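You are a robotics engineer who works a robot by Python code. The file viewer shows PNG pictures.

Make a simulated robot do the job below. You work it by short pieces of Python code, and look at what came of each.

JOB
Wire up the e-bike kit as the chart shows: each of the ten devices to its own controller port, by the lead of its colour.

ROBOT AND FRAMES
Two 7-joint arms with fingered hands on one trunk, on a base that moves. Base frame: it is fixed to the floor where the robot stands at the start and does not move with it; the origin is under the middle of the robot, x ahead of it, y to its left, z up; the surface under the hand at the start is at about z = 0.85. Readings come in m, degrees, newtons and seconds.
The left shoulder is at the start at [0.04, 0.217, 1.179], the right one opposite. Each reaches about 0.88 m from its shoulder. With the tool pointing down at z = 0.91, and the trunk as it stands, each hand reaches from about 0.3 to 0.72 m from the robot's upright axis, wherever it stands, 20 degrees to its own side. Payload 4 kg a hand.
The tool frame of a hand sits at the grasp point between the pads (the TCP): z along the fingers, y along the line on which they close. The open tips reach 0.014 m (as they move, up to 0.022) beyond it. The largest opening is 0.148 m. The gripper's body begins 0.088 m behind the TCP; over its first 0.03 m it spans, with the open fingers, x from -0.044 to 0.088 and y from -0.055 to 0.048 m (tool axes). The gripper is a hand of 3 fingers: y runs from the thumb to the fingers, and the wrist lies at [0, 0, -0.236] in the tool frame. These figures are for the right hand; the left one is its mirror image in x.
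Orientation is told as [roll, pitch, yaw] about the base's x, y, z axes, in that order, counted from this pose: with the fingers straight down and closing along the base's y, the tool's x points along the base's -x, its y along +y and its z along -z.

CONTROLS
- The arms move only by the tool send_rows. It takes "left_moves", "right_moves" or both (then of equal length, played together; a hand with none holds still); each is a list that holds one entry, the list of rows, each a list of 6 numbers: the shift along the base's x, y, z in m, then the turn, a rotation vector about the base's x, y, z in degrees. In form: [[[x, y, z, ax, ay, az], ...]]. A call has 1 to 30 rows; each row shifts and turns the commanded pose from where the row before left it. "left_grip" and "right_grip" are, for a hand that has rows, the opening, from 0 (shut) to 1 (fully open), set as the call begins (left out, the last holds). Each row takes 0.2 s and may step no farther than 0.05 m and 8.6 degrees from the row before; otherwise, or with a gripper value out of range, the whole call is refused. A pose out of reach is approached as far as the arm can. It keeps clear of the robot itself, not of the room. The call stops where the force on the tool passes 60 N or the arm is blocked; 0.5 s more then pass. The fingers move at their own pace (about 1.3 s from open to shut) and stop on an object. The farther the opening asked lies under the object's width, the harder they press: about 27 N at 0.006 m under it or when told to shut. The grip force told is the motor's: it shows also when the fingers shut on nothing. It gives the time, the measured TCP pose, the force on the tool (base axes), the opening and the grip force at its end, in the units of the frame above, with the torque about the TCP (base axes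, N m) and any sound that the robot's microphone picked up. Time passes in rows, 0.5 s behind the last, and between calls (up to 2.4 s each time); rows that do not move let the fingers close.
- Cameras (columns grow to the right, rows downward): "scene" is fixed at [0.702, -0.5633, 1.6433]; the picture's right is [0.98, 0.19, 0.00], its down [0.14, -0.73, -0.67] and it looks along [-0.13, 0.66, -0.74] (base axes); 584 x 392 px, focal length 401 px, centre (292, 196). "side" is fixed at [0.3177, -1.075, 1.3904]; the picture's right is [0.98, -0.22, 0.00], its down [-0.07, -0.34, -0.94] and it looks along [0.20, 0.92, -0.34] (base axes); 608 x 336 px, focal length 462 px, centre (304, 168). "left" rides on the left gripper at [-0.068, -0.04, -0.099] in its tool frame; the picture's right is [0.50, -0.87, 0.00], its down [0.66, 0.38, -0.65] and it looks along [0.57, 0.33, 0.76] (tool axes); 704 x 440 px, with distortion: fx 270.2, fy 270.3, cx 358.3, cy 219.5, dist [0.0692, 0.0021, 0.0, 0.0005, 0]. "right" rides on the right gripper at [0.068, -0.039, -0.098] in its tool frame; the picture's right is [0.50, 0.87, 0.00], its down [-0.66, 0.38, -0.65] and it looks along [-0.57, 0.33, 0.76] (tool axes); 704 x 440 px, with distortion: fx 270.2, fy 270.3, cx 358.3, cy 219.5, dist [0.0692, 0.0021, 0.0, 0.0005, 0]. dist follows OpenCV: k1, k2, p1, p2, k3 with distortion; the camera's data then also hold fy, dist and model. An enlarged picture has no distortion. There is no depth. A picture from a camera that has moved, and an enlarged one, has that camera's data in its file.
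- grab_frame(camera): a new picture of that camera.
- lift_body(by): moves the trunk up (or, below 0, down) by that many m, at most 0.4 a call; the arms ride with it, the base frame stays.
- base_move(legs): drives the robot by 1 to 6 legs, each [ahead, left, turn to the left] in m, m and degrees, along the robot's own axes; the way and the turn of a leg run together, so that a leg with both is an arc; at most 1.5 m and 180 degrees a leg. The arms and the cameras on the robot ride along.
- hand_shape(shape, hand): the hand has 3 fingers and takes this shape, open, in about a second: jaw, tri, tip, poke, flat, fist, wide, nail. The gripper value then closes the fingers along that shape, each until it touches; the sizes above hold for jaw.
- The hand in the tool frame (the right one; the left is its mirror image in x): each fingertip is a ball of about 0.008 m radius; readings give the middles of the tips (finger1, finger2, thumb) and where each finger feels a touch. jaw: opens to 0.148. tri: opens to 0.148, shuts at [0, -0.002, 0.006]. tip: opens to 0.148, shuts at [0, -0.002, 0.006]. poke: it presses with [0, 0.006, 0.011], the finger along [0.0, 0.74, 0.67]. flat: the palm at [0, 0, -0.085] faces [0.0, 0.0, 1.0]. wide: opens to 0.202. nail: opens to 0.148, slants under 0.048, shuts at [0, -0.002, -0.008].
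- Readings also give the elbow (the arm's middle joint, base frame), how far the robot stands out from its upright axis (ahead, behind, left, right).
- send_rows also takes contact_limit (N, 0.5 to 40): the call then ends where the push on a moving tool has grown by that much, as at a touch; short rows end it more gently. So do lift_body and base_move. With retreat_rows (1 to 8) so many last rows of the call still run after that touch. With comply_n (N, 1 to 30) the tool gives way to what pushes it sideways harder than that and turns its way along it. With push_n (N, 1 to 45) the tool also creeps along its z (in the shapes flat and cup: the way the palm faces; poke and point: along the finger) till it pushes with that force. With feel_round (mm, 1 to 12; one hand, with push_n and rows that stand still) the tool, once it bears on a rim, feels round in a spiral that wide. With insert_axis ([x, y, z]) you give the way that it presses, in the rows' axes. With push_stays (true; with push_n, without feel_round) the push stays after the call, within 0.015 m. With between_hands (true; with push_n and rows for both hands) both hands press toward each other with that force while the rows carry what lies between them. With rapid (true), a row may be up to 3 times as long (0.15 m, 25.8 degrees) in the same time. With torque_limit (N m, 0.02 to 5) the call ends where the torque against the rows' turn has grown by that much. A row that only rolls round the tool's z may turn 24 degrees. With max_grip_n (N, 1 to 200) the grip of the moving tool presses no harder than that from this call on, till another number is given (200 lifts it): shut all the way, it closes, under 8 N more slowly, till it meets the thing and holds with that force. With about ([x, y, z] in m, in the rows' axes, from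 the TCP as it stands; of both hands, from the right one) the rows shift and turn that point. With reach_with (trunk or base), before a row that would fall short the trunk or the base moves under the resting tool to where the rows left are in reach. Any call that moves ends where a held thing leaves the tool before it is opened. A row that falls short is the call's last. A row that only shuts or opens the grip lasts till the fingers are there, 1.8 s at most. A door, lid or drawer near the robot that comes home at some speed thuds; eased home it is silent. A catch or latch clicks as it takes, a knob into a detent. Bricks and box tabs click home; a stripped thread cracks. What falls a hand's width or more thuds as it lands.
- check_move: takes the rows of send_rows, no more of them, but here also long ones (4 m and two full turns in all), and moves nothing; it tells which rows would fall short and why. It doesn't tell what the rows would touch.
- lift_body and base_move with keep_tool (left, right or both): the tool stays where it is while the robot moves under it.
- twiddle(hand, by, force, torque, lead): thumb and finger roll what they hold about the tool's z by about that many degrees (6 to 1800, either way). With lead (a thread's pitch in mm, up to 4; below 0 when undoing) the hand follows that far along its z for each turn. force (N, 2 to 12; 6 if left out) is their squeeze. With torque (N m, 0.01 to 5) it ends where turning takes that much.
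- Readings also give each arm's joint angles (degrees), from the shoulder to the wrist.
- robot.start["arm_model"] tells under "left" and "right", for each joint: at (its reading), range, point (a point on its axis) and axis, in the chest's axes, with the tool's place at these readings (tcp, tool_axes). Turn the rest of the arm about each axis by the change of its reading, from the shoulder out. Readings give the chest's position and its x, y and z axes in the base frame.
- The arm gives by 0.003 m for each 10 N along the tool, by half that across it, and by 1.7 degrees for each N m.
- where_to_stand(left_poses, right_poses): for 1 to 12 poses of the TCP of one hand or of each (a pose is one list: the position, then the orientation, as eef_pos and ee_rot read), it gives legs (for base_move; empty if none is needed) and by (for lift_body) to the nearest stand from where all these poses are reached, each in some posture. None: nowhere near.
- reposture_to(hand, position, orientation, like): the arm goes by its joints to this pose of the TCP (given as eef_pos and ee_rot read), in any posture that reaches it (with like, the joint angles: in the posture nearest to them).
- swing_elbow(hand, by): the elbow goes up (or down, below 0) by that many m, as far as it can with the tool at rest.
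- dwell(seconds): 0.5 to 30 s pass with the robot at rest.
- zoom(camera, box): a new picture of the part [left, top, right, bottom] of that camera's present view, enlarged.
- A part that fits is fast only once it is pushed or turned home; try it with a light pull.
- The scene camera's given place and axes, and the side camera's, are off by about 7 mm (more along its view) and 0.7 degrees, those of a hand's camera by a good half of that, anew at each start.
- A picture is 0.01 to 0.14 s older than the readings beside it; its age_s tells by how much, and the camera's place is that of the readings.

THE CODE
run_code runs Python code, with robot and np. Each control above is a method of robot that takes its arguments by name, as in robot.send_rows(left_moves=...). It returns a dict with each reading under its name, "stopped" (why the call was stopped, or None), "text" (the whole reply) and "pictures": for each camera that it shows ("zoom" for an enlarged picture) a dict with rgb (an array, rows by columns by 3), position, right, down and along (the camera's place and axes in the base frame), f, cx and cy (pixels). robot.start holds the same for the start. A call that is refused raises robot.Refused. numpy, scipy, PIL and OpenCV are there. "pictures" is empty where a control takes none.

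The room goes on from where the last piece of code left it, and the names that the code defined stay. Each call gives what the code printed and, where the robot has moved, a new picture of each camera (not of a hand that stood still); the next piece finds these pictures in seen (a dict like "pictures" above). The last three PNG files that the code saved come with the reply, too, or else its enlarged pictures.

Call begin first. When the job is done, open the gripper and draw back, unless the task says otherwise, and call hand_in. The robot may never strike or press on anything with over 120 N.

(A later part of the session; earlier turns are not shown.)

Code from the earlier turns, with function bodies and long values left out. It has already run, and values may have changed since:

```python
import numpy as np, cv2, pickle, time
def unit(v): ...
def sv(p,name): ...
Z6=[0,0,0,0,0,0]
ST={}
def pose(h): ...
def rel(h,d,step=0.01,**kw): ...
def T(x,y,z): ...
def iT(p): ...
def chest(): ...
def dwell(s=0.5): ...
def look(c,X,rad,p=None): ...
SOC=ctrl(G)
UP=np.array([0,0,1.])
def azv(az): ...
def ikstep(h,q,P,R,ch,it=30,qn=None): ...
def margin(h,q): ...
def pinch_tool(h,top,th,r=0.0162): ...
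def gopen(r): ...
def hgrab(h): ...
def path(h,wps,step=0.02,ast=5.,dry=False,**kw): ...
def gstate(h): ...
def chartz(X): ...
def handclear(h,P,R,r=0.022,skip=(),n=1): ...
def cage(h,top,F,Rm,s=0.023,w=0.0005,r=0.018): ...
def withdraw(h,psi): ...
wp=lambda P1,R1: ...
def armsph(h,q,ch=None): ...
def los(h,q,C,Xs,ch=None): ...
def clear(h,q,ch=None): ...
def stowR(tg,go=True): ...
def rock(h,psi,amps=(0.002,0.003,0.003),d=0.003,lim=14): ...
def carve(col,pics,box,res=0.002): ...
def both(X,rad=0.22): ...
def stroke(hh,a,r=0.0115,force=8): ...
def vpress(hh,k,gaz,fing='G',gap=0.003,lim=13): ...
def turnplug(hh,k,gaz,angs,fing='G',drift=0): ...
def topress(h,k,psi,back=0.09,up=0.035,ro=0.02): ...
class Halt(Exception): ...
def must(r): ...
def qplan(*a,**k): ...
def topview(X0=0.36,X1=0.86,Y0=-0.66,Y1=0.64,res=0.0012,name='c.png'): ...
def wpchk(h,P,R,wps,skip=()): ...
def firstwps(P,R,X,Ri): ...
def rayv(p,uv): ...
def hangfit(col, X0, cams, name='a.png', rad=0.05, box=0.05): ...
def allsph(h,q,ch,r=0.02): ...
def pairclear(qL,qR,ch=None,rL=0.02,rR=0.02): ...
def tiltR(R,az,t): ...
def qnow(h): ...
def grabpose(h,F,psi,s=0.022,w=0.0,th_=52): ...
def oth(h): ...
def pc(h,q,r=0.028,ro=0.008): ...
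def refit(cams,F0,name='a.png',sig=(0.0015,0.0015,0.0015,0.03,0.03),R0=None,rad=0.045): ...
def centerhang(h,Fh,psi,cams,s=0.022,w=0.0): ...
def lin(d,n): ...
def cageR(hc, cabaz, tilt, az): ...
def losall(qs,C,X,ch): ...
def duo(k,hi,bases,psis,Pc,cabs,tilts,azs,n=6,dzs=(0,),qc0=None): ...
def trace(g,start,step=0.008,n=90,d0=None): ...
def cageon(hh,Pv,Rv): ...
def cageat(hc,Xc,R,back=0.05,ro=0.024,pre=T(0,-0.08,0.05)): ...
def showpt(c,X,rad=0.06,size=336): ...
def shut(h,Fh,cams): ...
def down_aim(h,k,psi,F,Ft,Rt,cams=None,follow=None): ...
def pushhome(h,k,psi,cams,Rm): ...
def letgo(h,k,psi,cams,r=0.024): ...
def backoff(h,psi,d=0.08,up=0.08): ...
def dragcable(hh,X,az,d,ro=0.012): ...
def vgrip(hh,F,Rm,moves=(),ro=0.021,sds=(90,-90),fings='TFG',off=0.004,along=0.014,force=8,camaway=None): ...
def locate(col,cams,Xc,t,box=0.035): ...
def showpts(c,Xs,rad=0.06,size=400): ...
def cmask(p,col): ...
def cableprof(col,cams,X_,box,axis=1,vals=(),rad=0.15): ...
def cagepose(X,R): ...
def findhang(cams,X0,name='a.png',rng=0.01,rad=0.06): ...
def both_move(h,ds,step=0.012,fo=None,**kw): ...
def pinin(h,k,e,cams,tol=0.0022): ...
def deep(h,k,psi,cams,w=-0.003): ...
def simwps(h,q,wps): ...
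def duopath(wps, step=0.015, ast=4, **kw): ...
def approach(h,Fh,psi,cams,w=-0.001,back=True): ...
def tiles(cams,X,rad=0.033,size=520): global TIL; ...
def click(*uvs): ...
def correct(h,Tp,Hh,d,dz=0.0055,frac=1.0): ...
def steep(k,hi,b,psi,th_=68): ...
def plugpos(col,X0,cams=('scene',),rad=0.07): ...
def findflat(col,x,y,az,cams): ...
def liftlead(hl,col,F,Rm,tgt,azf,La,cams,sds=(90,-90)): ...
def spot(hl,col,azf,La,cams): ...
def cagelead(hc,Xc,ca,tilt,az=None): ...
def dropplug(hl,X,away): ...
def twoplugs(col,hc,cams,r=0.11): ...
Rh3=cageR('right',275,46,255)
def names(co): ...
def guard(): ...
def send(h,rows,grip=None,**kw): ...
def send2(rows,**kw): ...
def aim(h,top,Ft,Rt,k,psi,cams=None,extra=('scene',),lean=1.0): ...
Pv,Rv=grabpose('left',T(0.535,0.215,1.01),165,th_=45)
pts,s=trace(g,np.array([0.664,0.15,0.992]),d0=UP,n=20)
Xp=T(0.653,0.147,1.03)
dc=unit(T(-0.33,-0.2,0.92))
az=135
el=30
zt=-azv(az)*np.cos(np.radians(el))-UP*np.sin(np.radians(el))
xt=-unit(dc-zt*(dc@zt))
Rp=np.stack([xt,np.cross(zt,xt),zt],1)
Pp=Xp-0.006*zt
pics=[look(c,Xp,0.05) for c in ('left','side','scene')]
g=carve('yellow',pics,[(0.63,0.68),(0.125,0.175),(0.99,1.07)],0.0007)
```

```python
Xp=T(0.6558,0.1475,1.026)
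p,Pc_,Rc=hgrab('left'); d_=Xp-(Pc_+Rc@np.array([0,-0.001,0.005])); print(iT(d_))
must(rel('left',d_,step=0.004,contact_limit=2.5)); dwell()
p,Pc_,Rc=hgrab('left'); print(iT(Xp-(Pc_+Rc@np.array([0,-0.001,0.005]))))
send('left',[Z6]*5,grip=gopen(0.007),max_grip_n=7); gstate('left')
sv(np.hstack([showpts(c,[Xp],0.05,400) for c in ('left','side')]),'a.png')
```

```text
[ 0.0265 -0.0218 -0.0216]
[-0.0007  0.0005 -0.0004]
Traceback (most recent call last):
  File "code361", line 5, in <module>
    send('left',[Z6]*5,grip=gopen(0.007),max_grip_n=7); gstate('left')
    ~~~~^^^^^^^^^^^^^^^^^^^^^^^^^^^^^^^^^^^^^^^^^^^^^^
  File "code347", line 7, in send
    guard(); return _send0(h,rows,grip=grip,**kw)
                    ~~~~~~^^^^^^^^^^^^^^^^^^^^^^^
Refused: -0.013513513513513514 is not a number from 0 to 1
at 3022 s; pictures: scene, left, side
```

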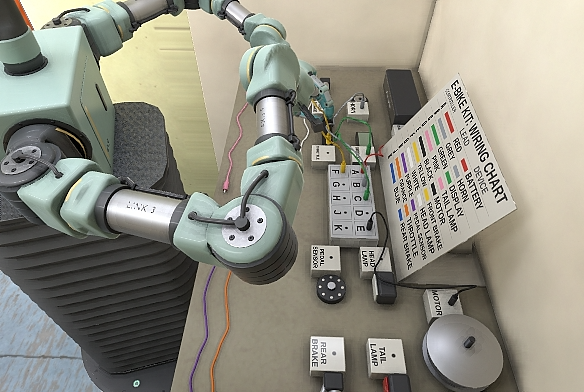

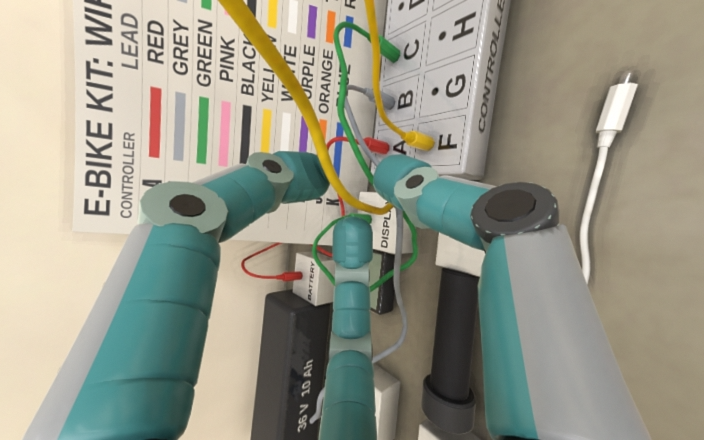

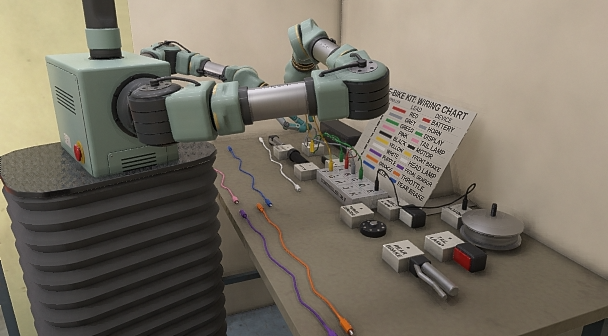

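```python
send('left',[Z6]*6,grip=0.0,max_grip_n=7); gstate('left')
sv(np.hstack([showpts(c,[Xp],0.05,400) for c in ('left','side')]),'a.png')
```

```text
3024.3 gf 6.9 gap 0.0001 [[-0.0049, 0.0052, 0.0088], [0.0083, 0.0057, 0.0095], [0.0003, -0.0064, 0.0072]] None
at 3024 s; pictures: scene, left, side, a.png
```

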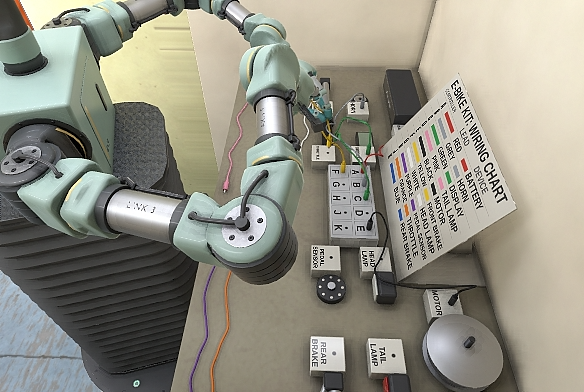

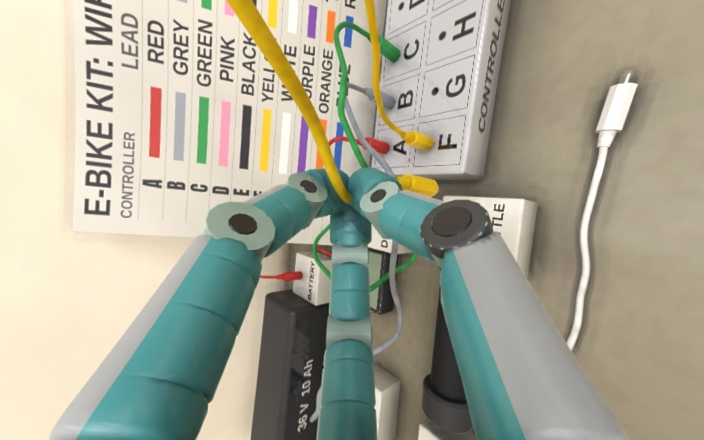

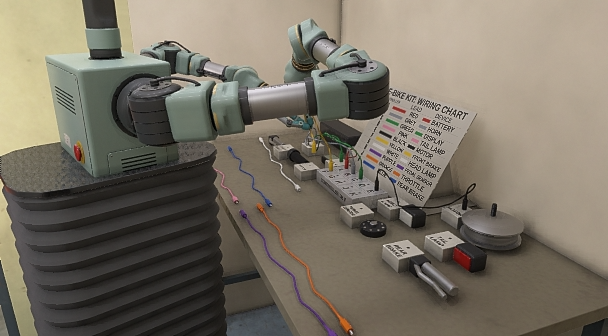

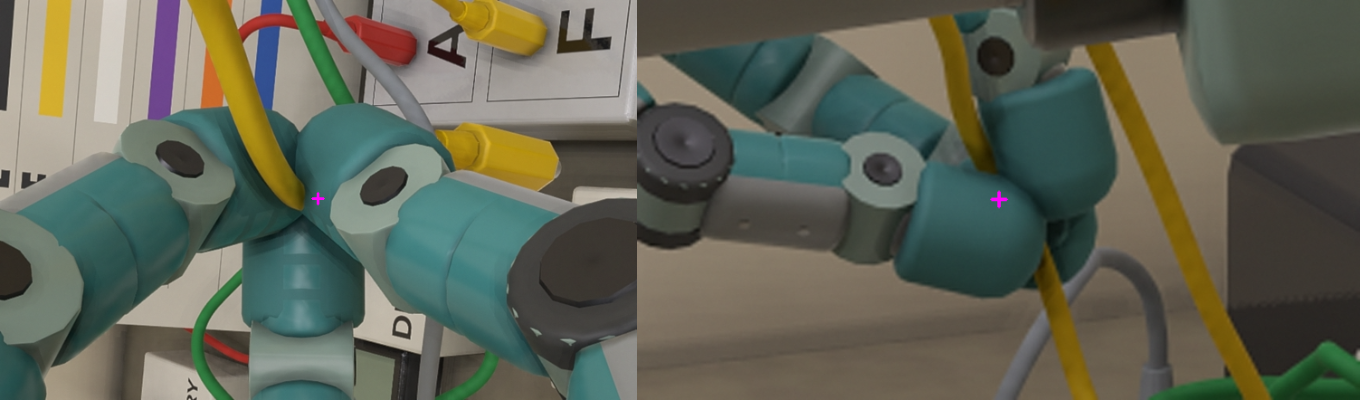

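```python
must(rel('left',T(0.004,0.012,0.035),step=0.004,contact_limit=2.5)); dwell()
sv(np.hstack([showpts(c,[T(0.66,0.16,1.0)],0.08,400) for c in ('left','side','scene')]),'a.png')
```

```text
at 3027 s; pictures: scene, left, side, a.png
```

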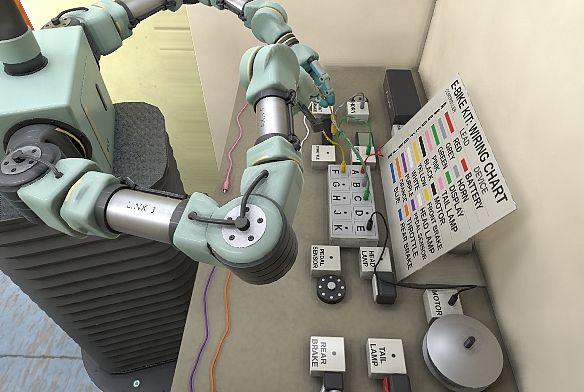

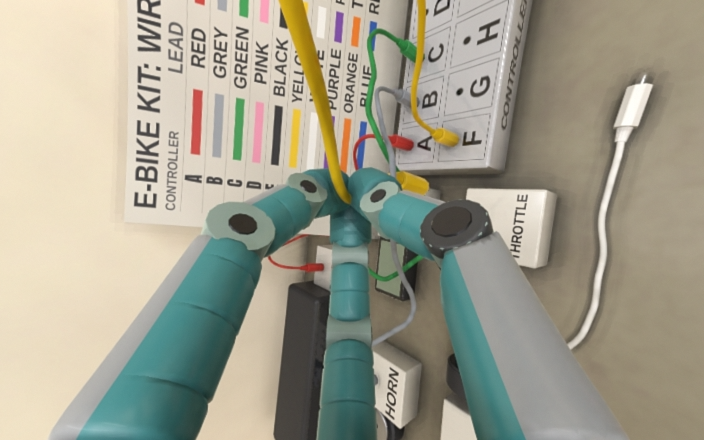

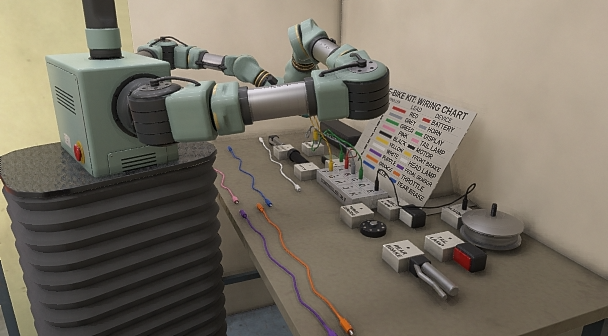

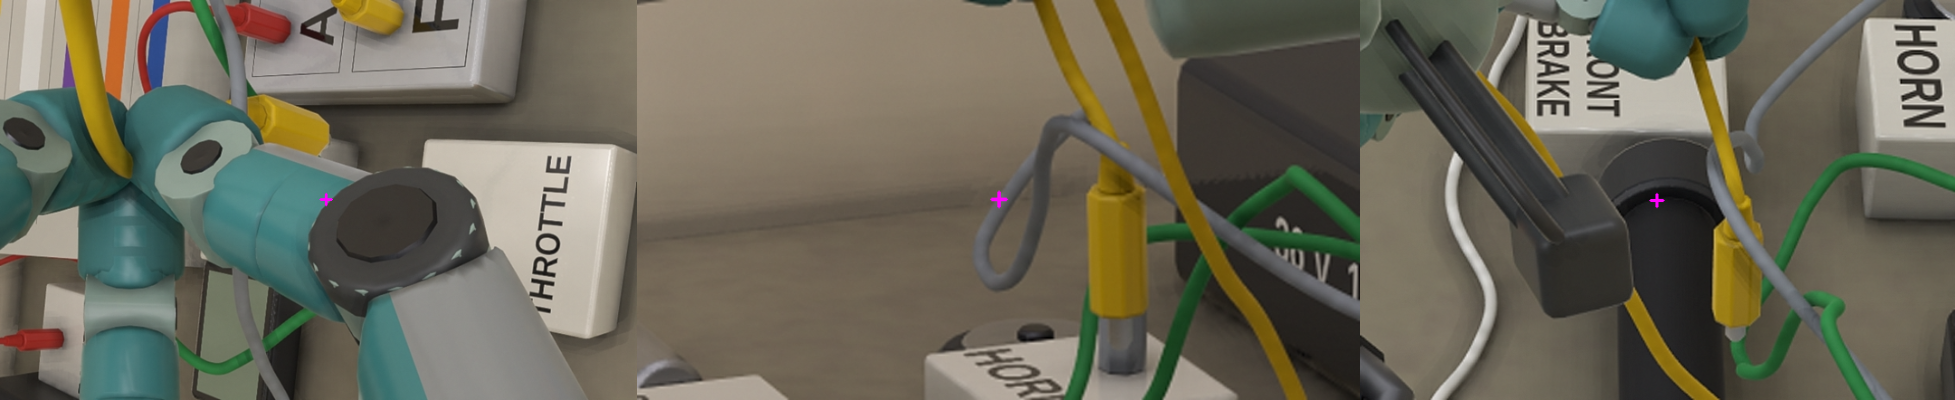

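```python
Pl_,Rl_=pose('left'); Pr_,Rr=pose('right')
duopath([{'left':(Pl_+T(0.04,0.04,0.025),Rl_),'right':(T(0.65,0.105,1.152),Rr)}],step=0.004,contact_limit=2.5); dwell()
print(pc('left',qnow('left'),0.009,0.008))
sv(np.hstack([showpts(c,[T(0.70,0.20,1.01)],0.08,380) for c in ('left','side','scene')]),'a.png')
```

```text
(0.062, 'cam', 'f2k1')
at 3032 s; pictures: scene, right, left, side, a.png
```

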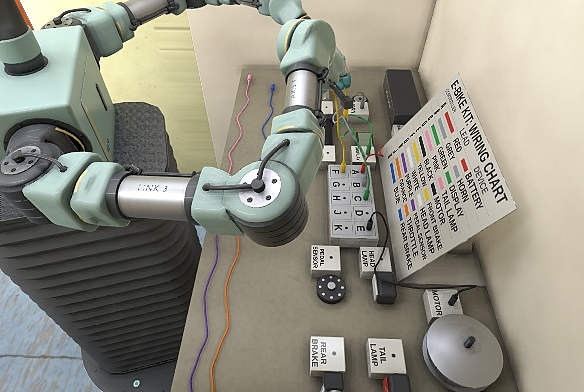

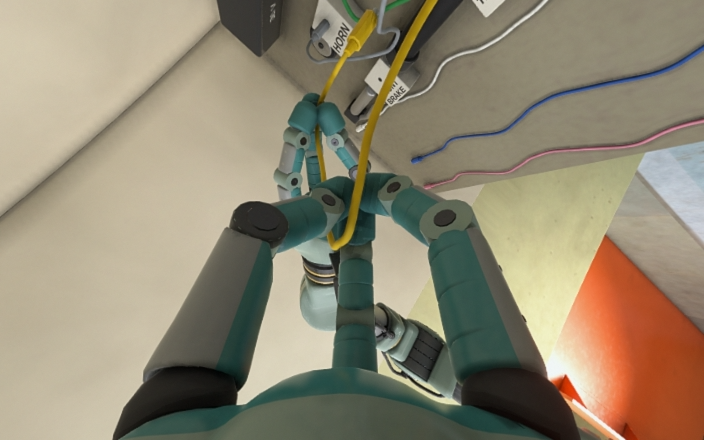

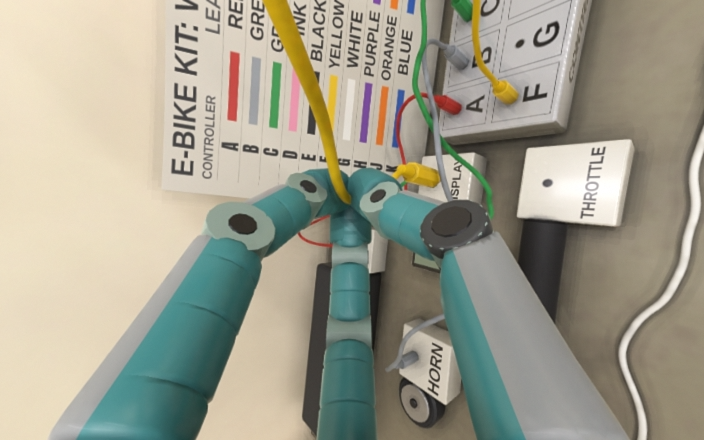

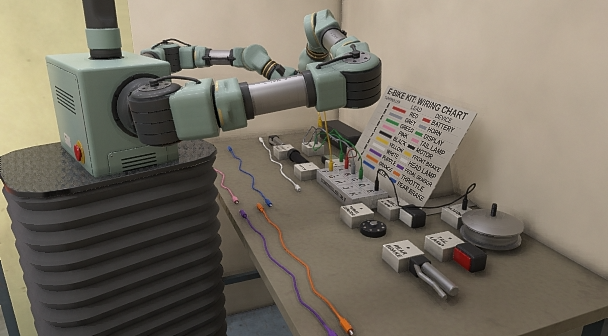

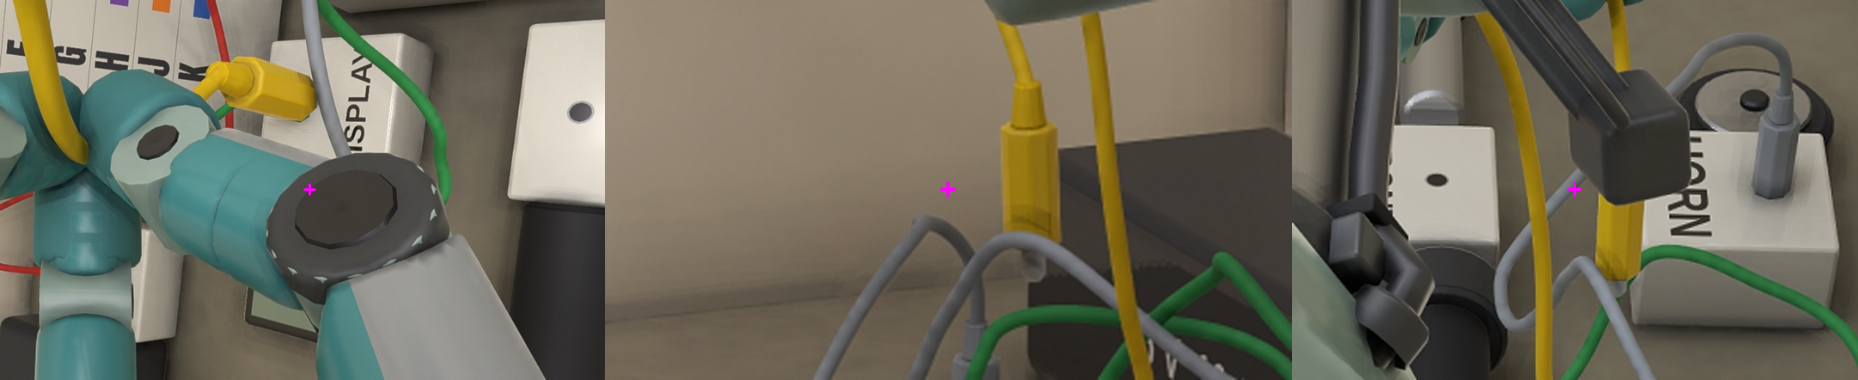

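```python
Pl_,Rl_=pose('left'); print(iT(Pl_))
duopath([{'left':(T(0.69,0.205,1.125),Rl_),'right':(T(0.65,0.095,1.152),Rr)},
         {'left':(T(0.585,0.205,1.115),Rl_),'right':(T(0.595,0.09,1.135),Rr)}],step=0.006,contact_limit=2.5); dwell()
sv(np.hstack([showpts(c,[T(0.62,0.18,1.0)],0.12,380) for c in ('left','side','scene')]),'a.png')
for tg in (T(0.585,0.19,1.05),T(0.59,0.18,1.01),T(0.59,0.16,0.995)):
    q,e_=ikstep('left',qnow('left'),tg,Rl_,chest(),80); print(q.round(0),e_,pc('left',q,0.02,0.008),clear('left',q))
```

```text
[0.6956 0.2009 1.0874]
[  94.   55. -101.  114.  -91.   26. -131.] 8.229916301054342e-05 (0.084, 'f2k1', 'f2tip') (0.054, 'wall')
[  91.   53. -103.  113.  -97.   21. -125.] 1.0146134037808367e-05 (0.092, 'f2k2', 'f2tip') (0.06, 'wall')
[  89.   50. -105.  114. -111.   19. -111.] 1.0616315343220776e-05 (0.086, 'f2k2', 'f2tip') (0.066, 'wall')
at 3039 s; pictures: scene, right, left, side, a.png
```

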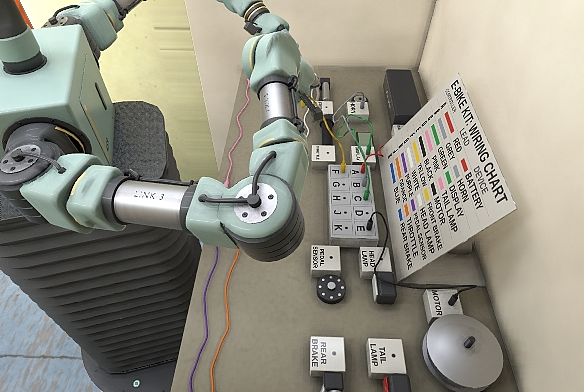

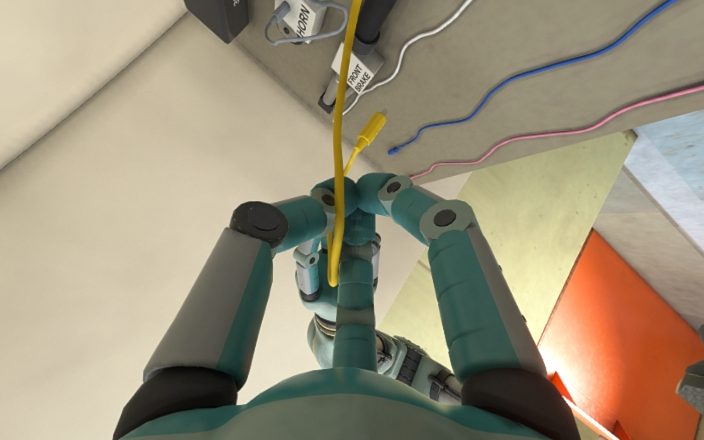

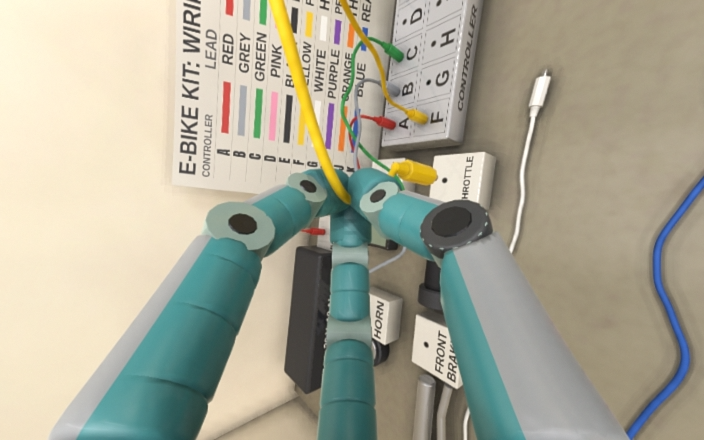

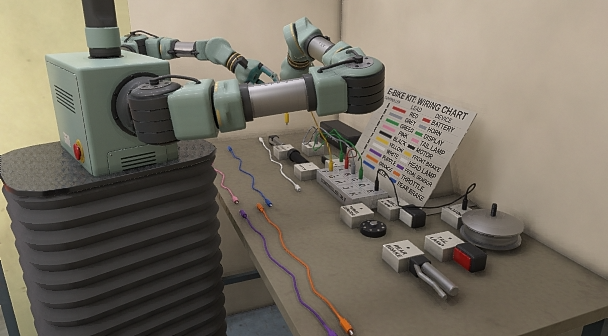

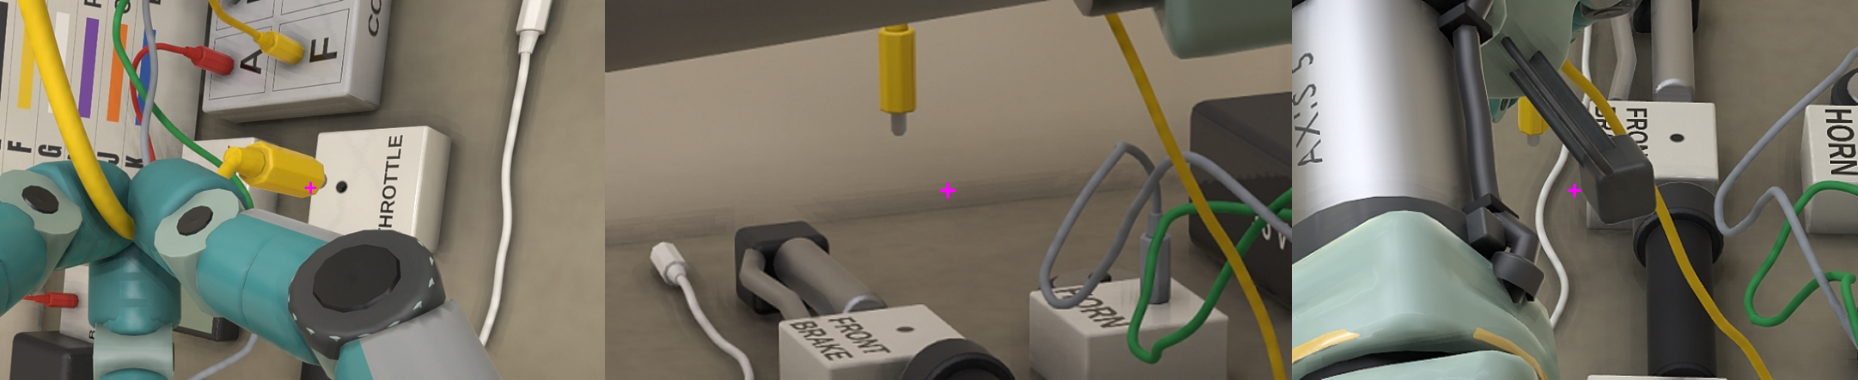

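```python
duopath([{'left':(T(0.588,0.20,1.05),Rl_),'right':(T(0.597,0.105,1.133),Rr)},
         {'left':(T(0.592,0.172,1.005),Rl_),'right':(T(0.598,0.125,1.13),Rr)}],step=0.006,contact_limit=2.5)
send('left',[Z6]*4,grip=gopen(0.026))
must(rel('left',-0.07*Rl_[:,2],step=0.008,contact_limit=2.5)); dwell(2)
sv(np.hstack([showpts(c,[T(0.61,0.15,0.93)],0.1,380) for c in ('left','side','scene')]),'a.png')
```

```text
at 3052 s; pictures: scene, right, left, side, a.png
```

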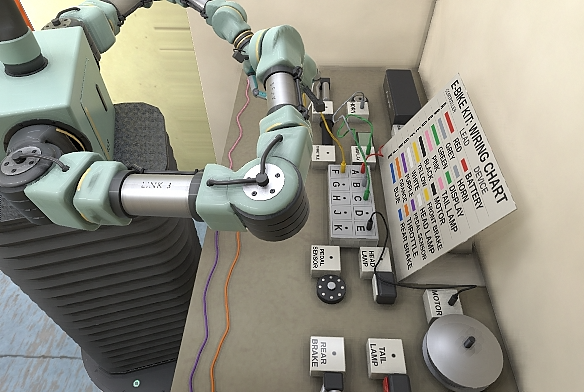

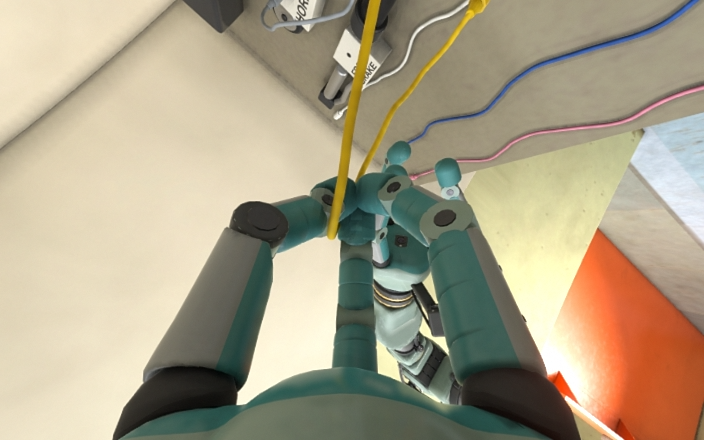

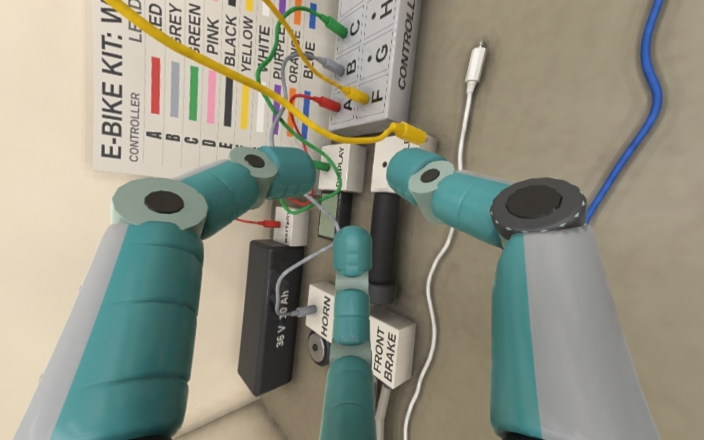

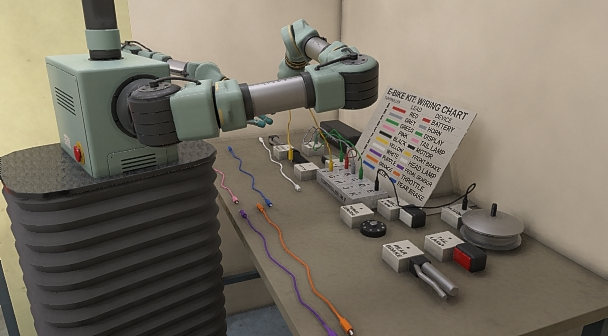

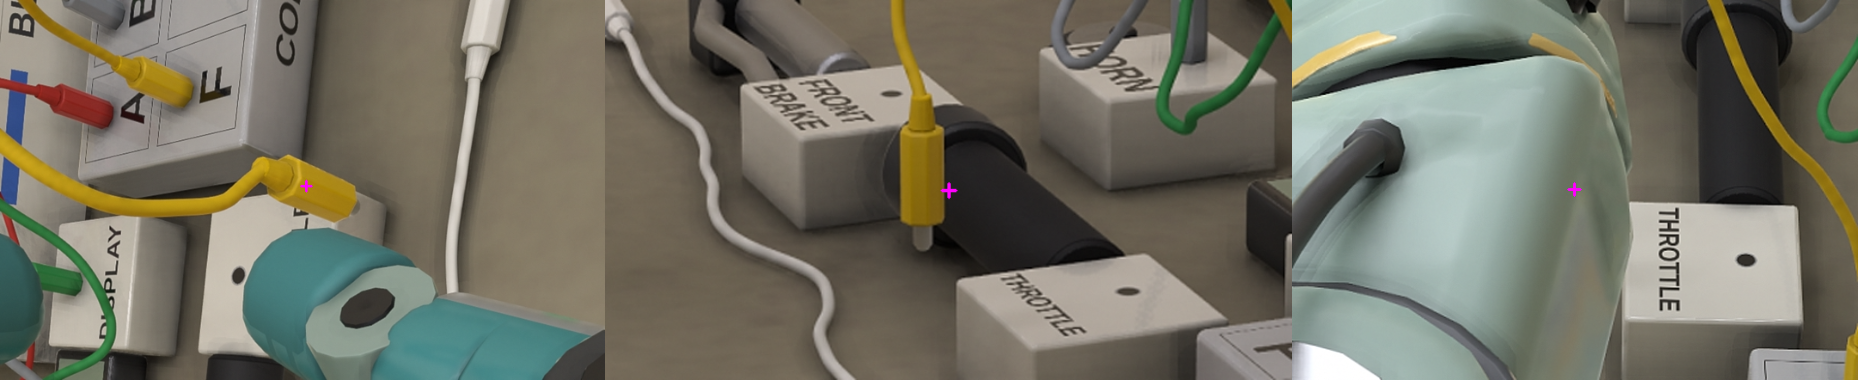

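```python
h='left'; k='FRONT'; psi=190; cams=['left','side']
X0=T(0.617,0.19,0.917)
Pg,Rg=grabpose(h,X0,psi); P0=Pg+0.085*azv(psi)+0.04*UP
print(simwps(h,qnow(h),[(T(0.53,0.25,1.02),Rg),(P0,Rg),(Pg,Rg)]))
must(path(h,[(T(0.53,0.25,1.02),Rg),(P0,Rg)],step=0.015,contact_limit=3))
must(path('right',[(T(0.615,0.16,1.13),Rr)],step=0.005,contact_limit=2.5)); dwell(2)
Fh,Rh=hangfit('yellow',X0,cams,box=0.03)
Pg,Rg=grabpose(h,Fh,psi); q,e_=ikstep(h,qnow(h),Pg,Rg,chest()); print(q.round(0),e_,pc(h,q),handclear(h,Pg,Rg,0.028))
```

```text
([array([ 116.,   43., -120.,  133., -146.,   77., -108.]), array([ 109.,   29., -119.,  136., -157.,   88.,  -95.]), array([ 102.,   27., -119.,  117., -154.,   76., -101.])], np.float64(0.0002), 7, (0.096, 'wall'))
sim [ 109.   29. -119.  136. -157.   88.  -95.] 0.0002 7 (0.096, 'wall')
sim [  98.   25.  -81.  101. -116.   67.   74.] 0.0 38 (0.273, 'table')
carve 1101 [0.617  0.1883 0.911 ]
hang face [0.617  0.1883 0.919 ] d [-0.002 -0.    -1.   ] 176 [56, 137]
[ 103.   26. -120.  117. -153.   75. -100.] 4.8214044346317074e-05 (0.048, 'arm', 'f2k2') (0.0431, 'Ttip', 'THR')
at 3064 s; pictures: scene, right, left, side, a.png
```

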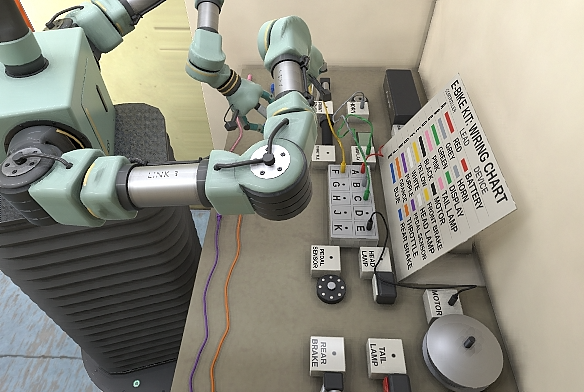

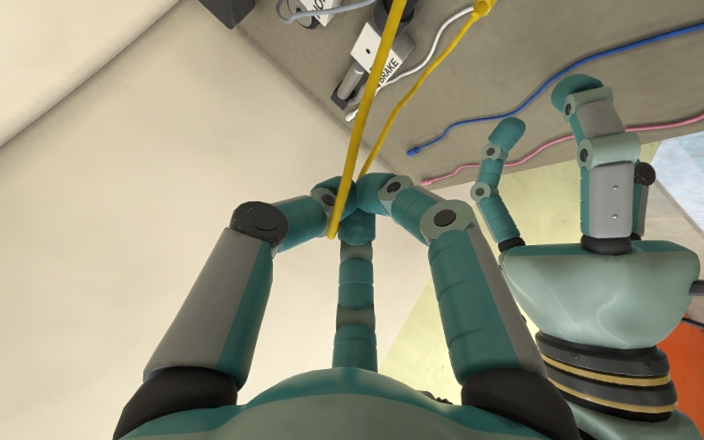

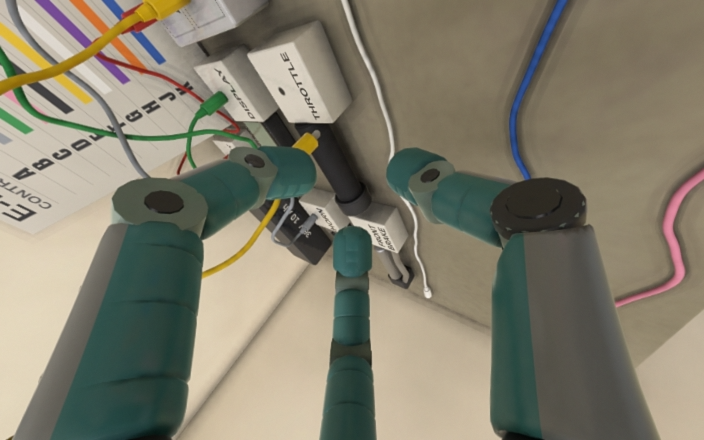

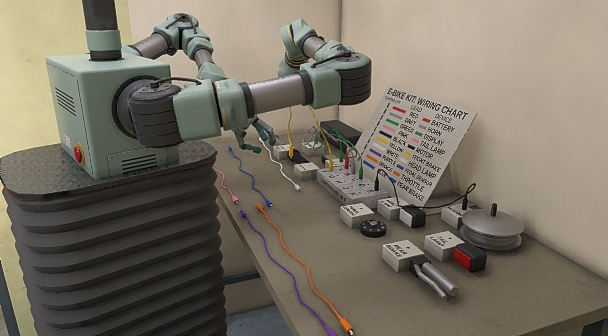

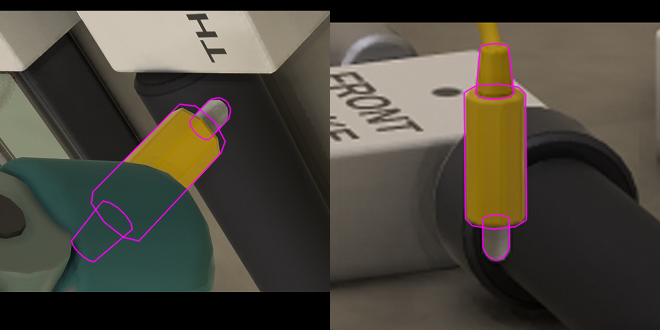

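```python
def centerhang(h,Fh,psi,cams,s=0.022,w=0.0):
    for it in range(3):
        p,Pc,Rc=hgrab(h); e=Fh+s*UP+w*azv(psi)-(Pc+Rc@pinch_tool(h,'T',52)); print('e',(iT(e)*1000).round(1))
        if np.linalg.norm(e)>0.015: raise Halt()
        if np.linalg.norm(e)<0.0012 or it==2: break
        must(rel(h,e*(0.9 if it==0 else 0.5),step=0.004)); send(h,[Z6],grip=gopen(0.022)); dwell()
        Fh,Rh=refit(cams,Fh,sig=(0.001,0.001,0.001,0.02,0.02))
    return Fh
Fh=approach(h,Fh,psi,cams,w=-0.0015)
```

```text
pair (0.048, 'arm', 'f2k2') (0.0431, 'Ttip', 'THR')
sim [ 104.   27. -121.  124. -157.   79.  -97.] 0.0001 5 (0.159, 'wall')
face [0.6174 0.1879 0.9197] d [-0.003  0.001 -1.   ] 228 [132, 90]
e [ 5.8  1.2 -0.1]
face [0.6171 0.1872 0.9195] d [-0.003 -0.003 -1.   ] 225 [131, 87]
e [ 2.5  0.9 -0.2]
face [0.6178 0.189  0.9189] d [-0.001 -0.002 -1.   ] 220 [124, 89]
e [0.7 0.6 0.1]
at 3074 s; pictures: scene, left, side, a.png
```

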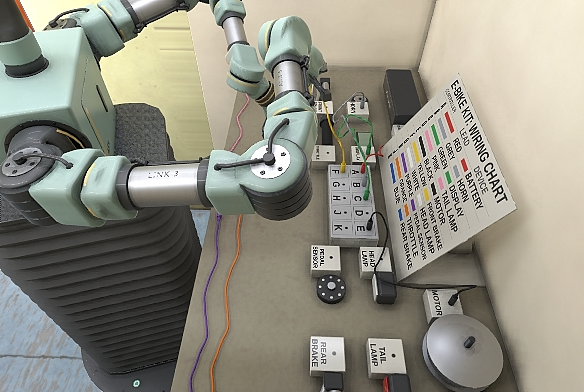

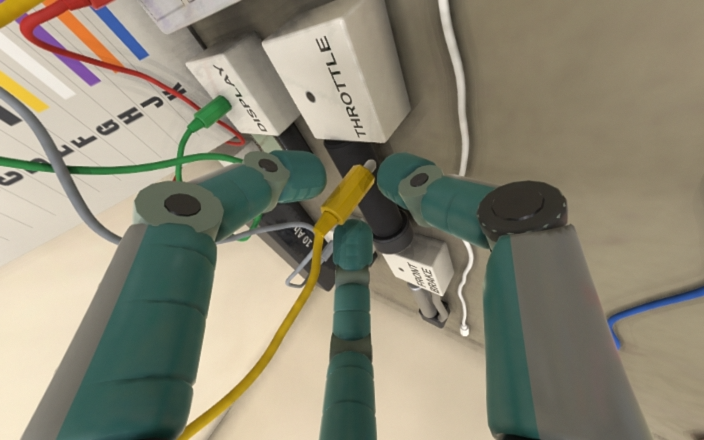

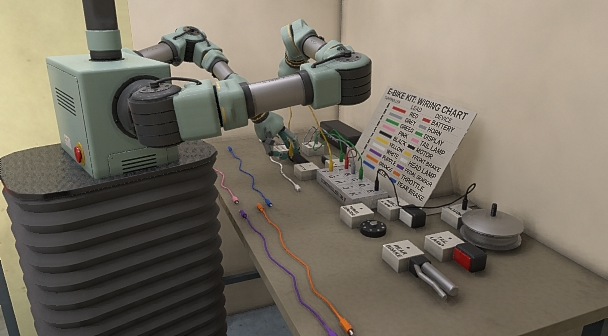

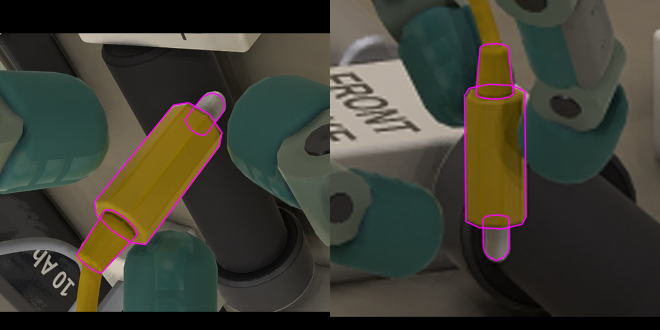

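```python
F,Ft,Rt=shut(h,Fh,cams)
assert ST['left_touch'] is not None
Pl_,Rl_=pose('left')
w1={'left':(Pl_+T(0.63,0.30,0.925)-F,Rl_),'right':(T(0.66,0.22,1.09),Rh3)}
w2={'left':(Pl_+T(0.673,0.3745,0.922)-F,Rl_),'right':(T(0.688,0.272,1.052),Rh3)}
duopath([w1,w2],step=0.008,contact_limit=3); dwell()
F=pose('left')[0]+pose('left')[1]@Ft; print(iT(F),pc('left',qnow('left')))
```

```text
3076.6 gf 14.1 gap 0.011 [[-0.0117, 0.0047, 0.0048], [0.0113, 0.005, 0.0047], [0.0001, -0.01, 0.0035]] [[-0.007, 0.004, 0.0052], [0.0063, 0.0039, 0.0044], [0.0011, -0.0048, 0.0077]]
face [0.6186 0.1891 0.9183] d [ 0.092 -0.038 -0.995] 103 [47, 46]
pinch-plug [ 0.  -0.4 22.5]
[0.6728 0.3718 0.9219] (0.052, 'f2l1', 'f2tip')
at 3086 s; pictures: scene, right, left, side, b.png
```

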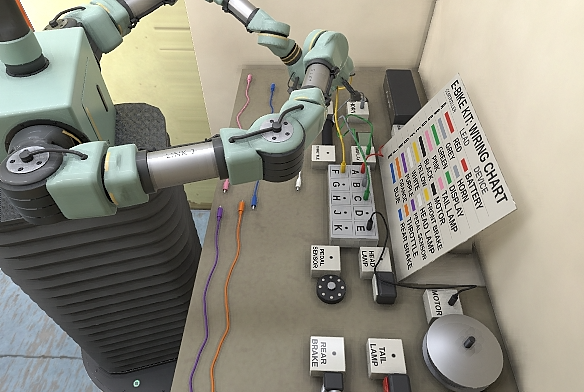

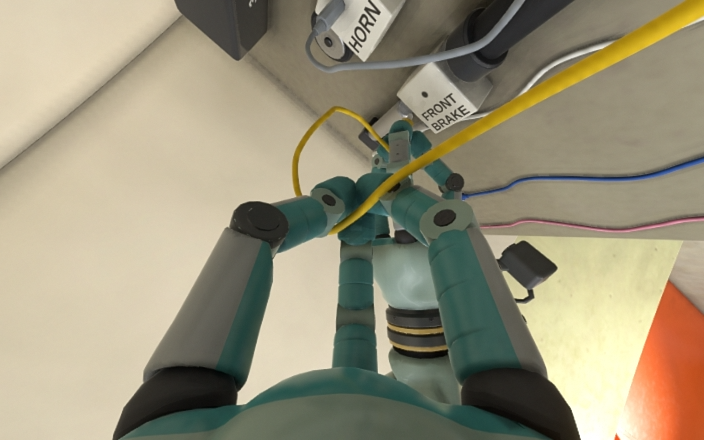

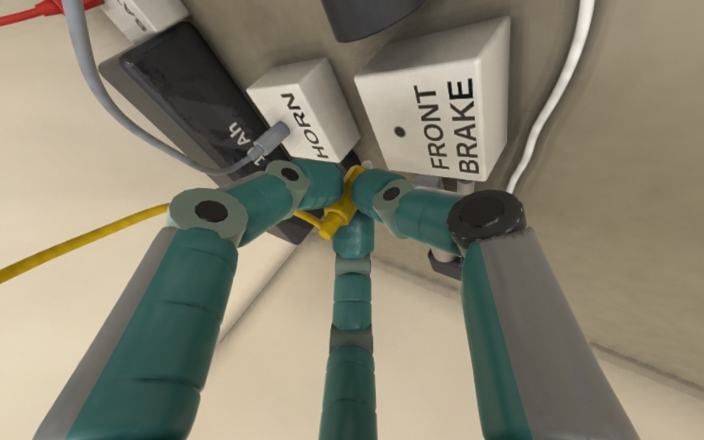

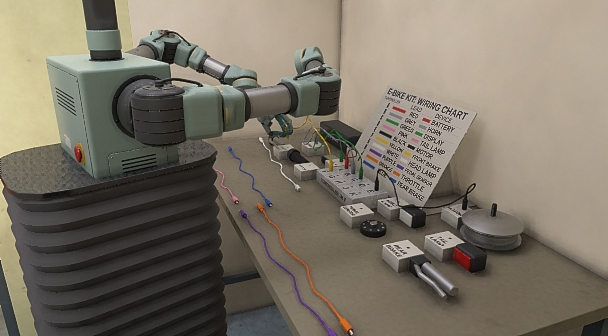

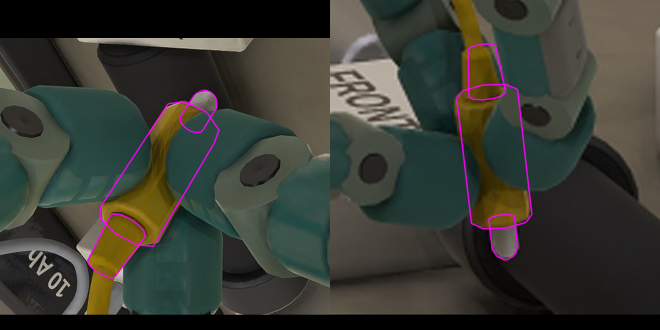

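```python
e,Ft,Rt=down_aim(h,k,psi,F,Ft,Rt,cams=cams,follow=T(-0.005,0.003,0.012)); print(qnow(h).round(0))
```

```text
3087.6 d [ 0.157  0.002 -0.988] x [-1.8 -0.1  1.7  4.2  0.3] score 63 [42, 39] | theta 61 pinch [-20.6  -0.5  -1.2] | tip-hole [ 0.6 -0.5 14.9] [(1, [-0.1, -0.4, -0.4]), (1, [-0.2, -0.0, -0.2])]
3088.9 d [ 0.013  0.014 -1.   ] x [ 0.2 -0.1 -0.1  0.7  0.3] score 73 [43, 52] | theta 62 pinch [-20.7  -0.4  -1.2] | tip-hole [0.9 0.7 7.2] [(1, [0.6, -2.1, -1.2]), (1, [-0.2, -0.0, -0.3])]
3089.8 d [ 0.003  0.002 -1.   ] x [-0.9  0.1  0.6 -0.8  1. ] score 78 [39, 55] | theta 61 pinch [-19.9  -0.7  -1.8] | tip-hole [ 0.1 -0.7  4.5] [(1, [-0.4, 0.0, -0.3]), (1, [-0.3, 0.0, -0.2])]
e [-0.1  0.6 -4.5]
[ 104.   36. -126.   87. -116.   50. -141.]
at 3090 s; pictures: scene, right, left, side, a.png
```

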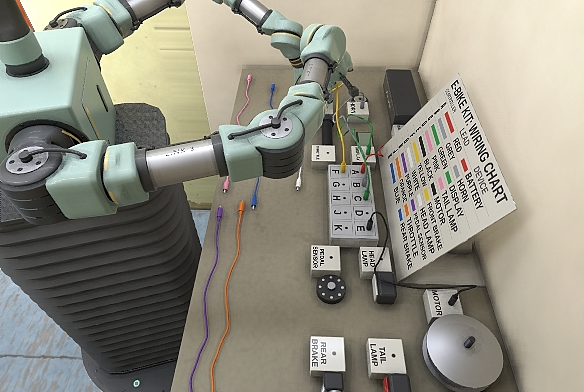

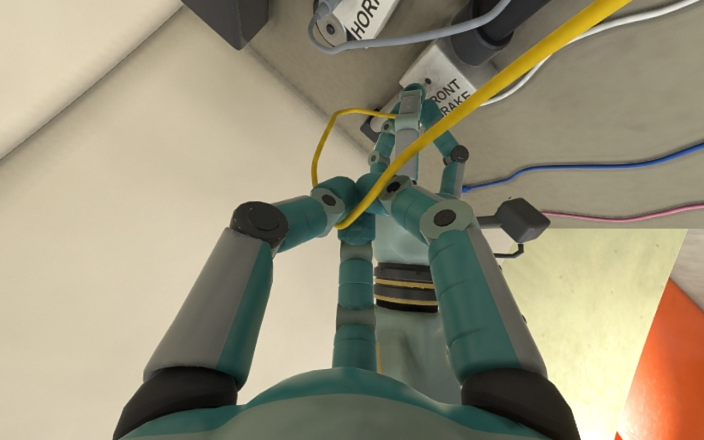

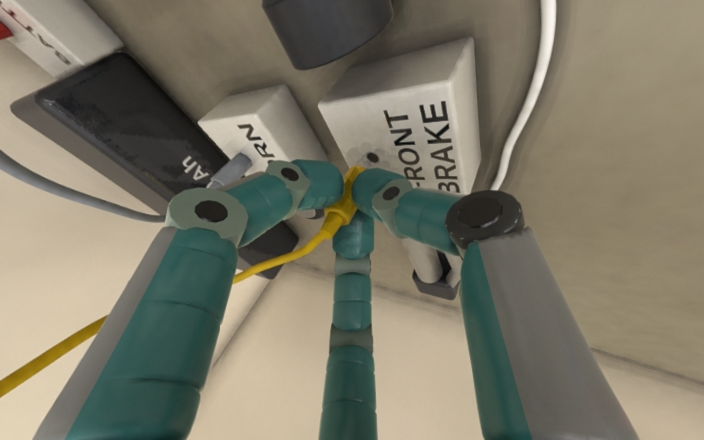

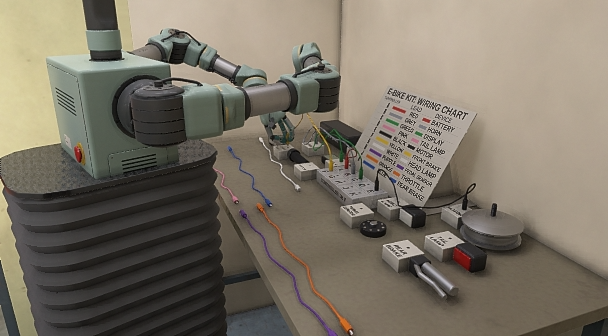

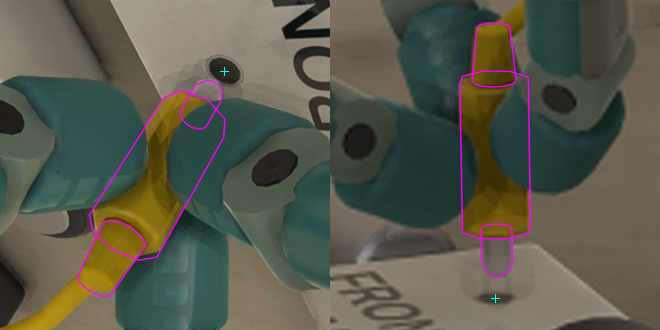

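```python
F,Rm=pinin(h,k,e,cams)
tiles(['left','side'],SOC[k]+0.004*UP,rad=0.016,size=420)
```

```text
pin in F [-0.7 -0.7  2.8] True
reg [None, None]
FRONT face-hole mm [-0.1  0.2  7.3] d [-0.026 -0.017 -1.   ] 81 [46, 48]
at 3091 s; pictures: scene, left, side, c.png, a.png
```

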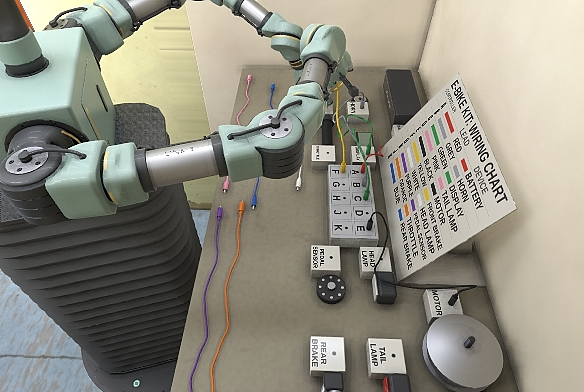

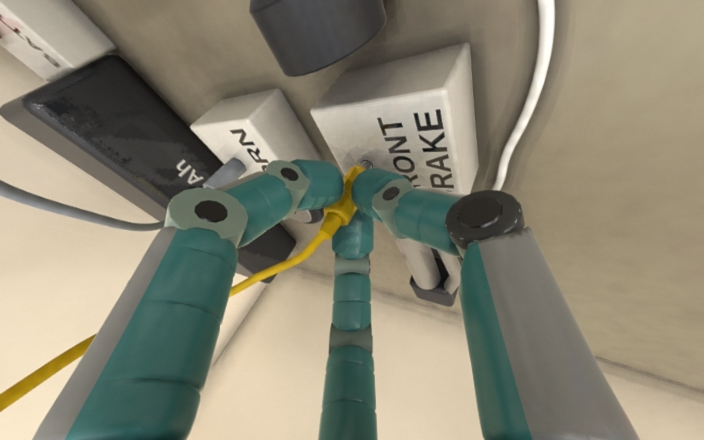

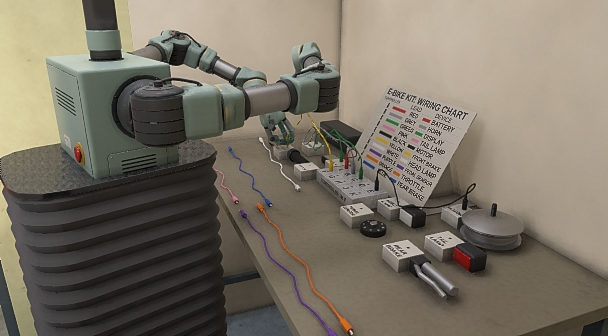

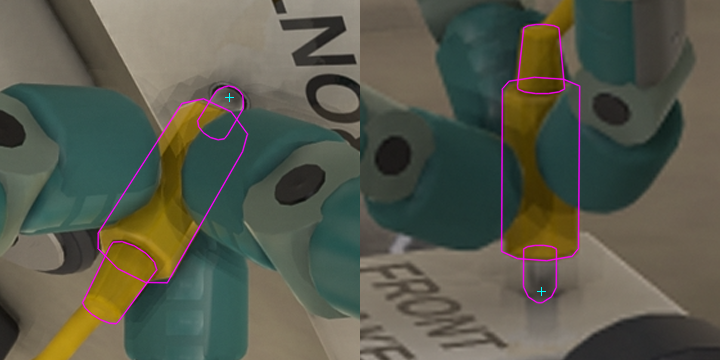

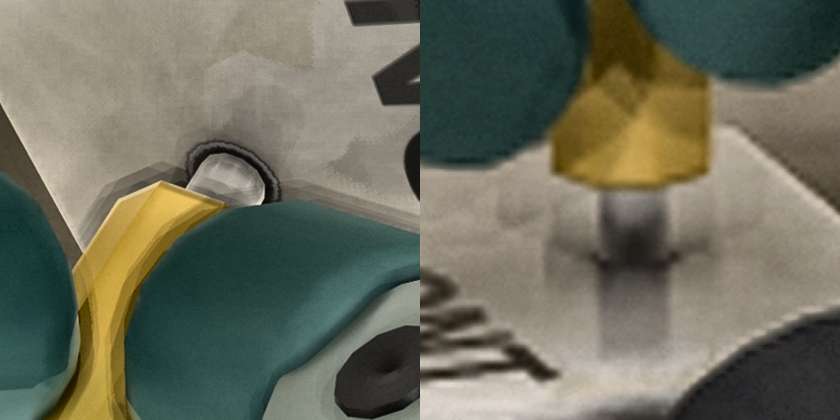

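```python
send(h,[Z6],grip=gopen(0.0095),max_grip_n=16)
res,F,Rm=pushhome(h,k,psi,cams,Rm)
```

```text
3092.8 [0.6656 0.3736 0.9105] F [-0.6 -0.2  6.4] gf 16.3 [[-0.0062, 0.0051, 0.0054], [0.0062, 0.0073, 0.0057], [-0.0002, -0.0031, 0.0076]]
3093.5 [0.6646 0.3733 0.9102] F [-0.6 -1.2  9.1] gf 16.2 [[-0.0059, 0.0069, 0.0046], [0.0061, 0.006, 0.0051], [0.0001, -0.0028, 0.0055]]
  >> heard: snap
3094.4 [0.6666 0.3736 0.9053] F [-0.7  0.   9.1] gf 16.0 [[-0.0062, 0.0069, 0.0055], [0.0062, 0.0062, 0.0045], [-0.0001, -0.0034, 0.0061]]
snap
home [0.6666 0.3738 0.9042] [-0.8  1.4 12. ] True
reg [None, None]
FRONT face-hole mm [-0.3  0.4 -2.4] d [-0.046 -0.03  -0.998] 58 [31, 38]
at 3095 s; pictures: scene, left, side, a.png
```

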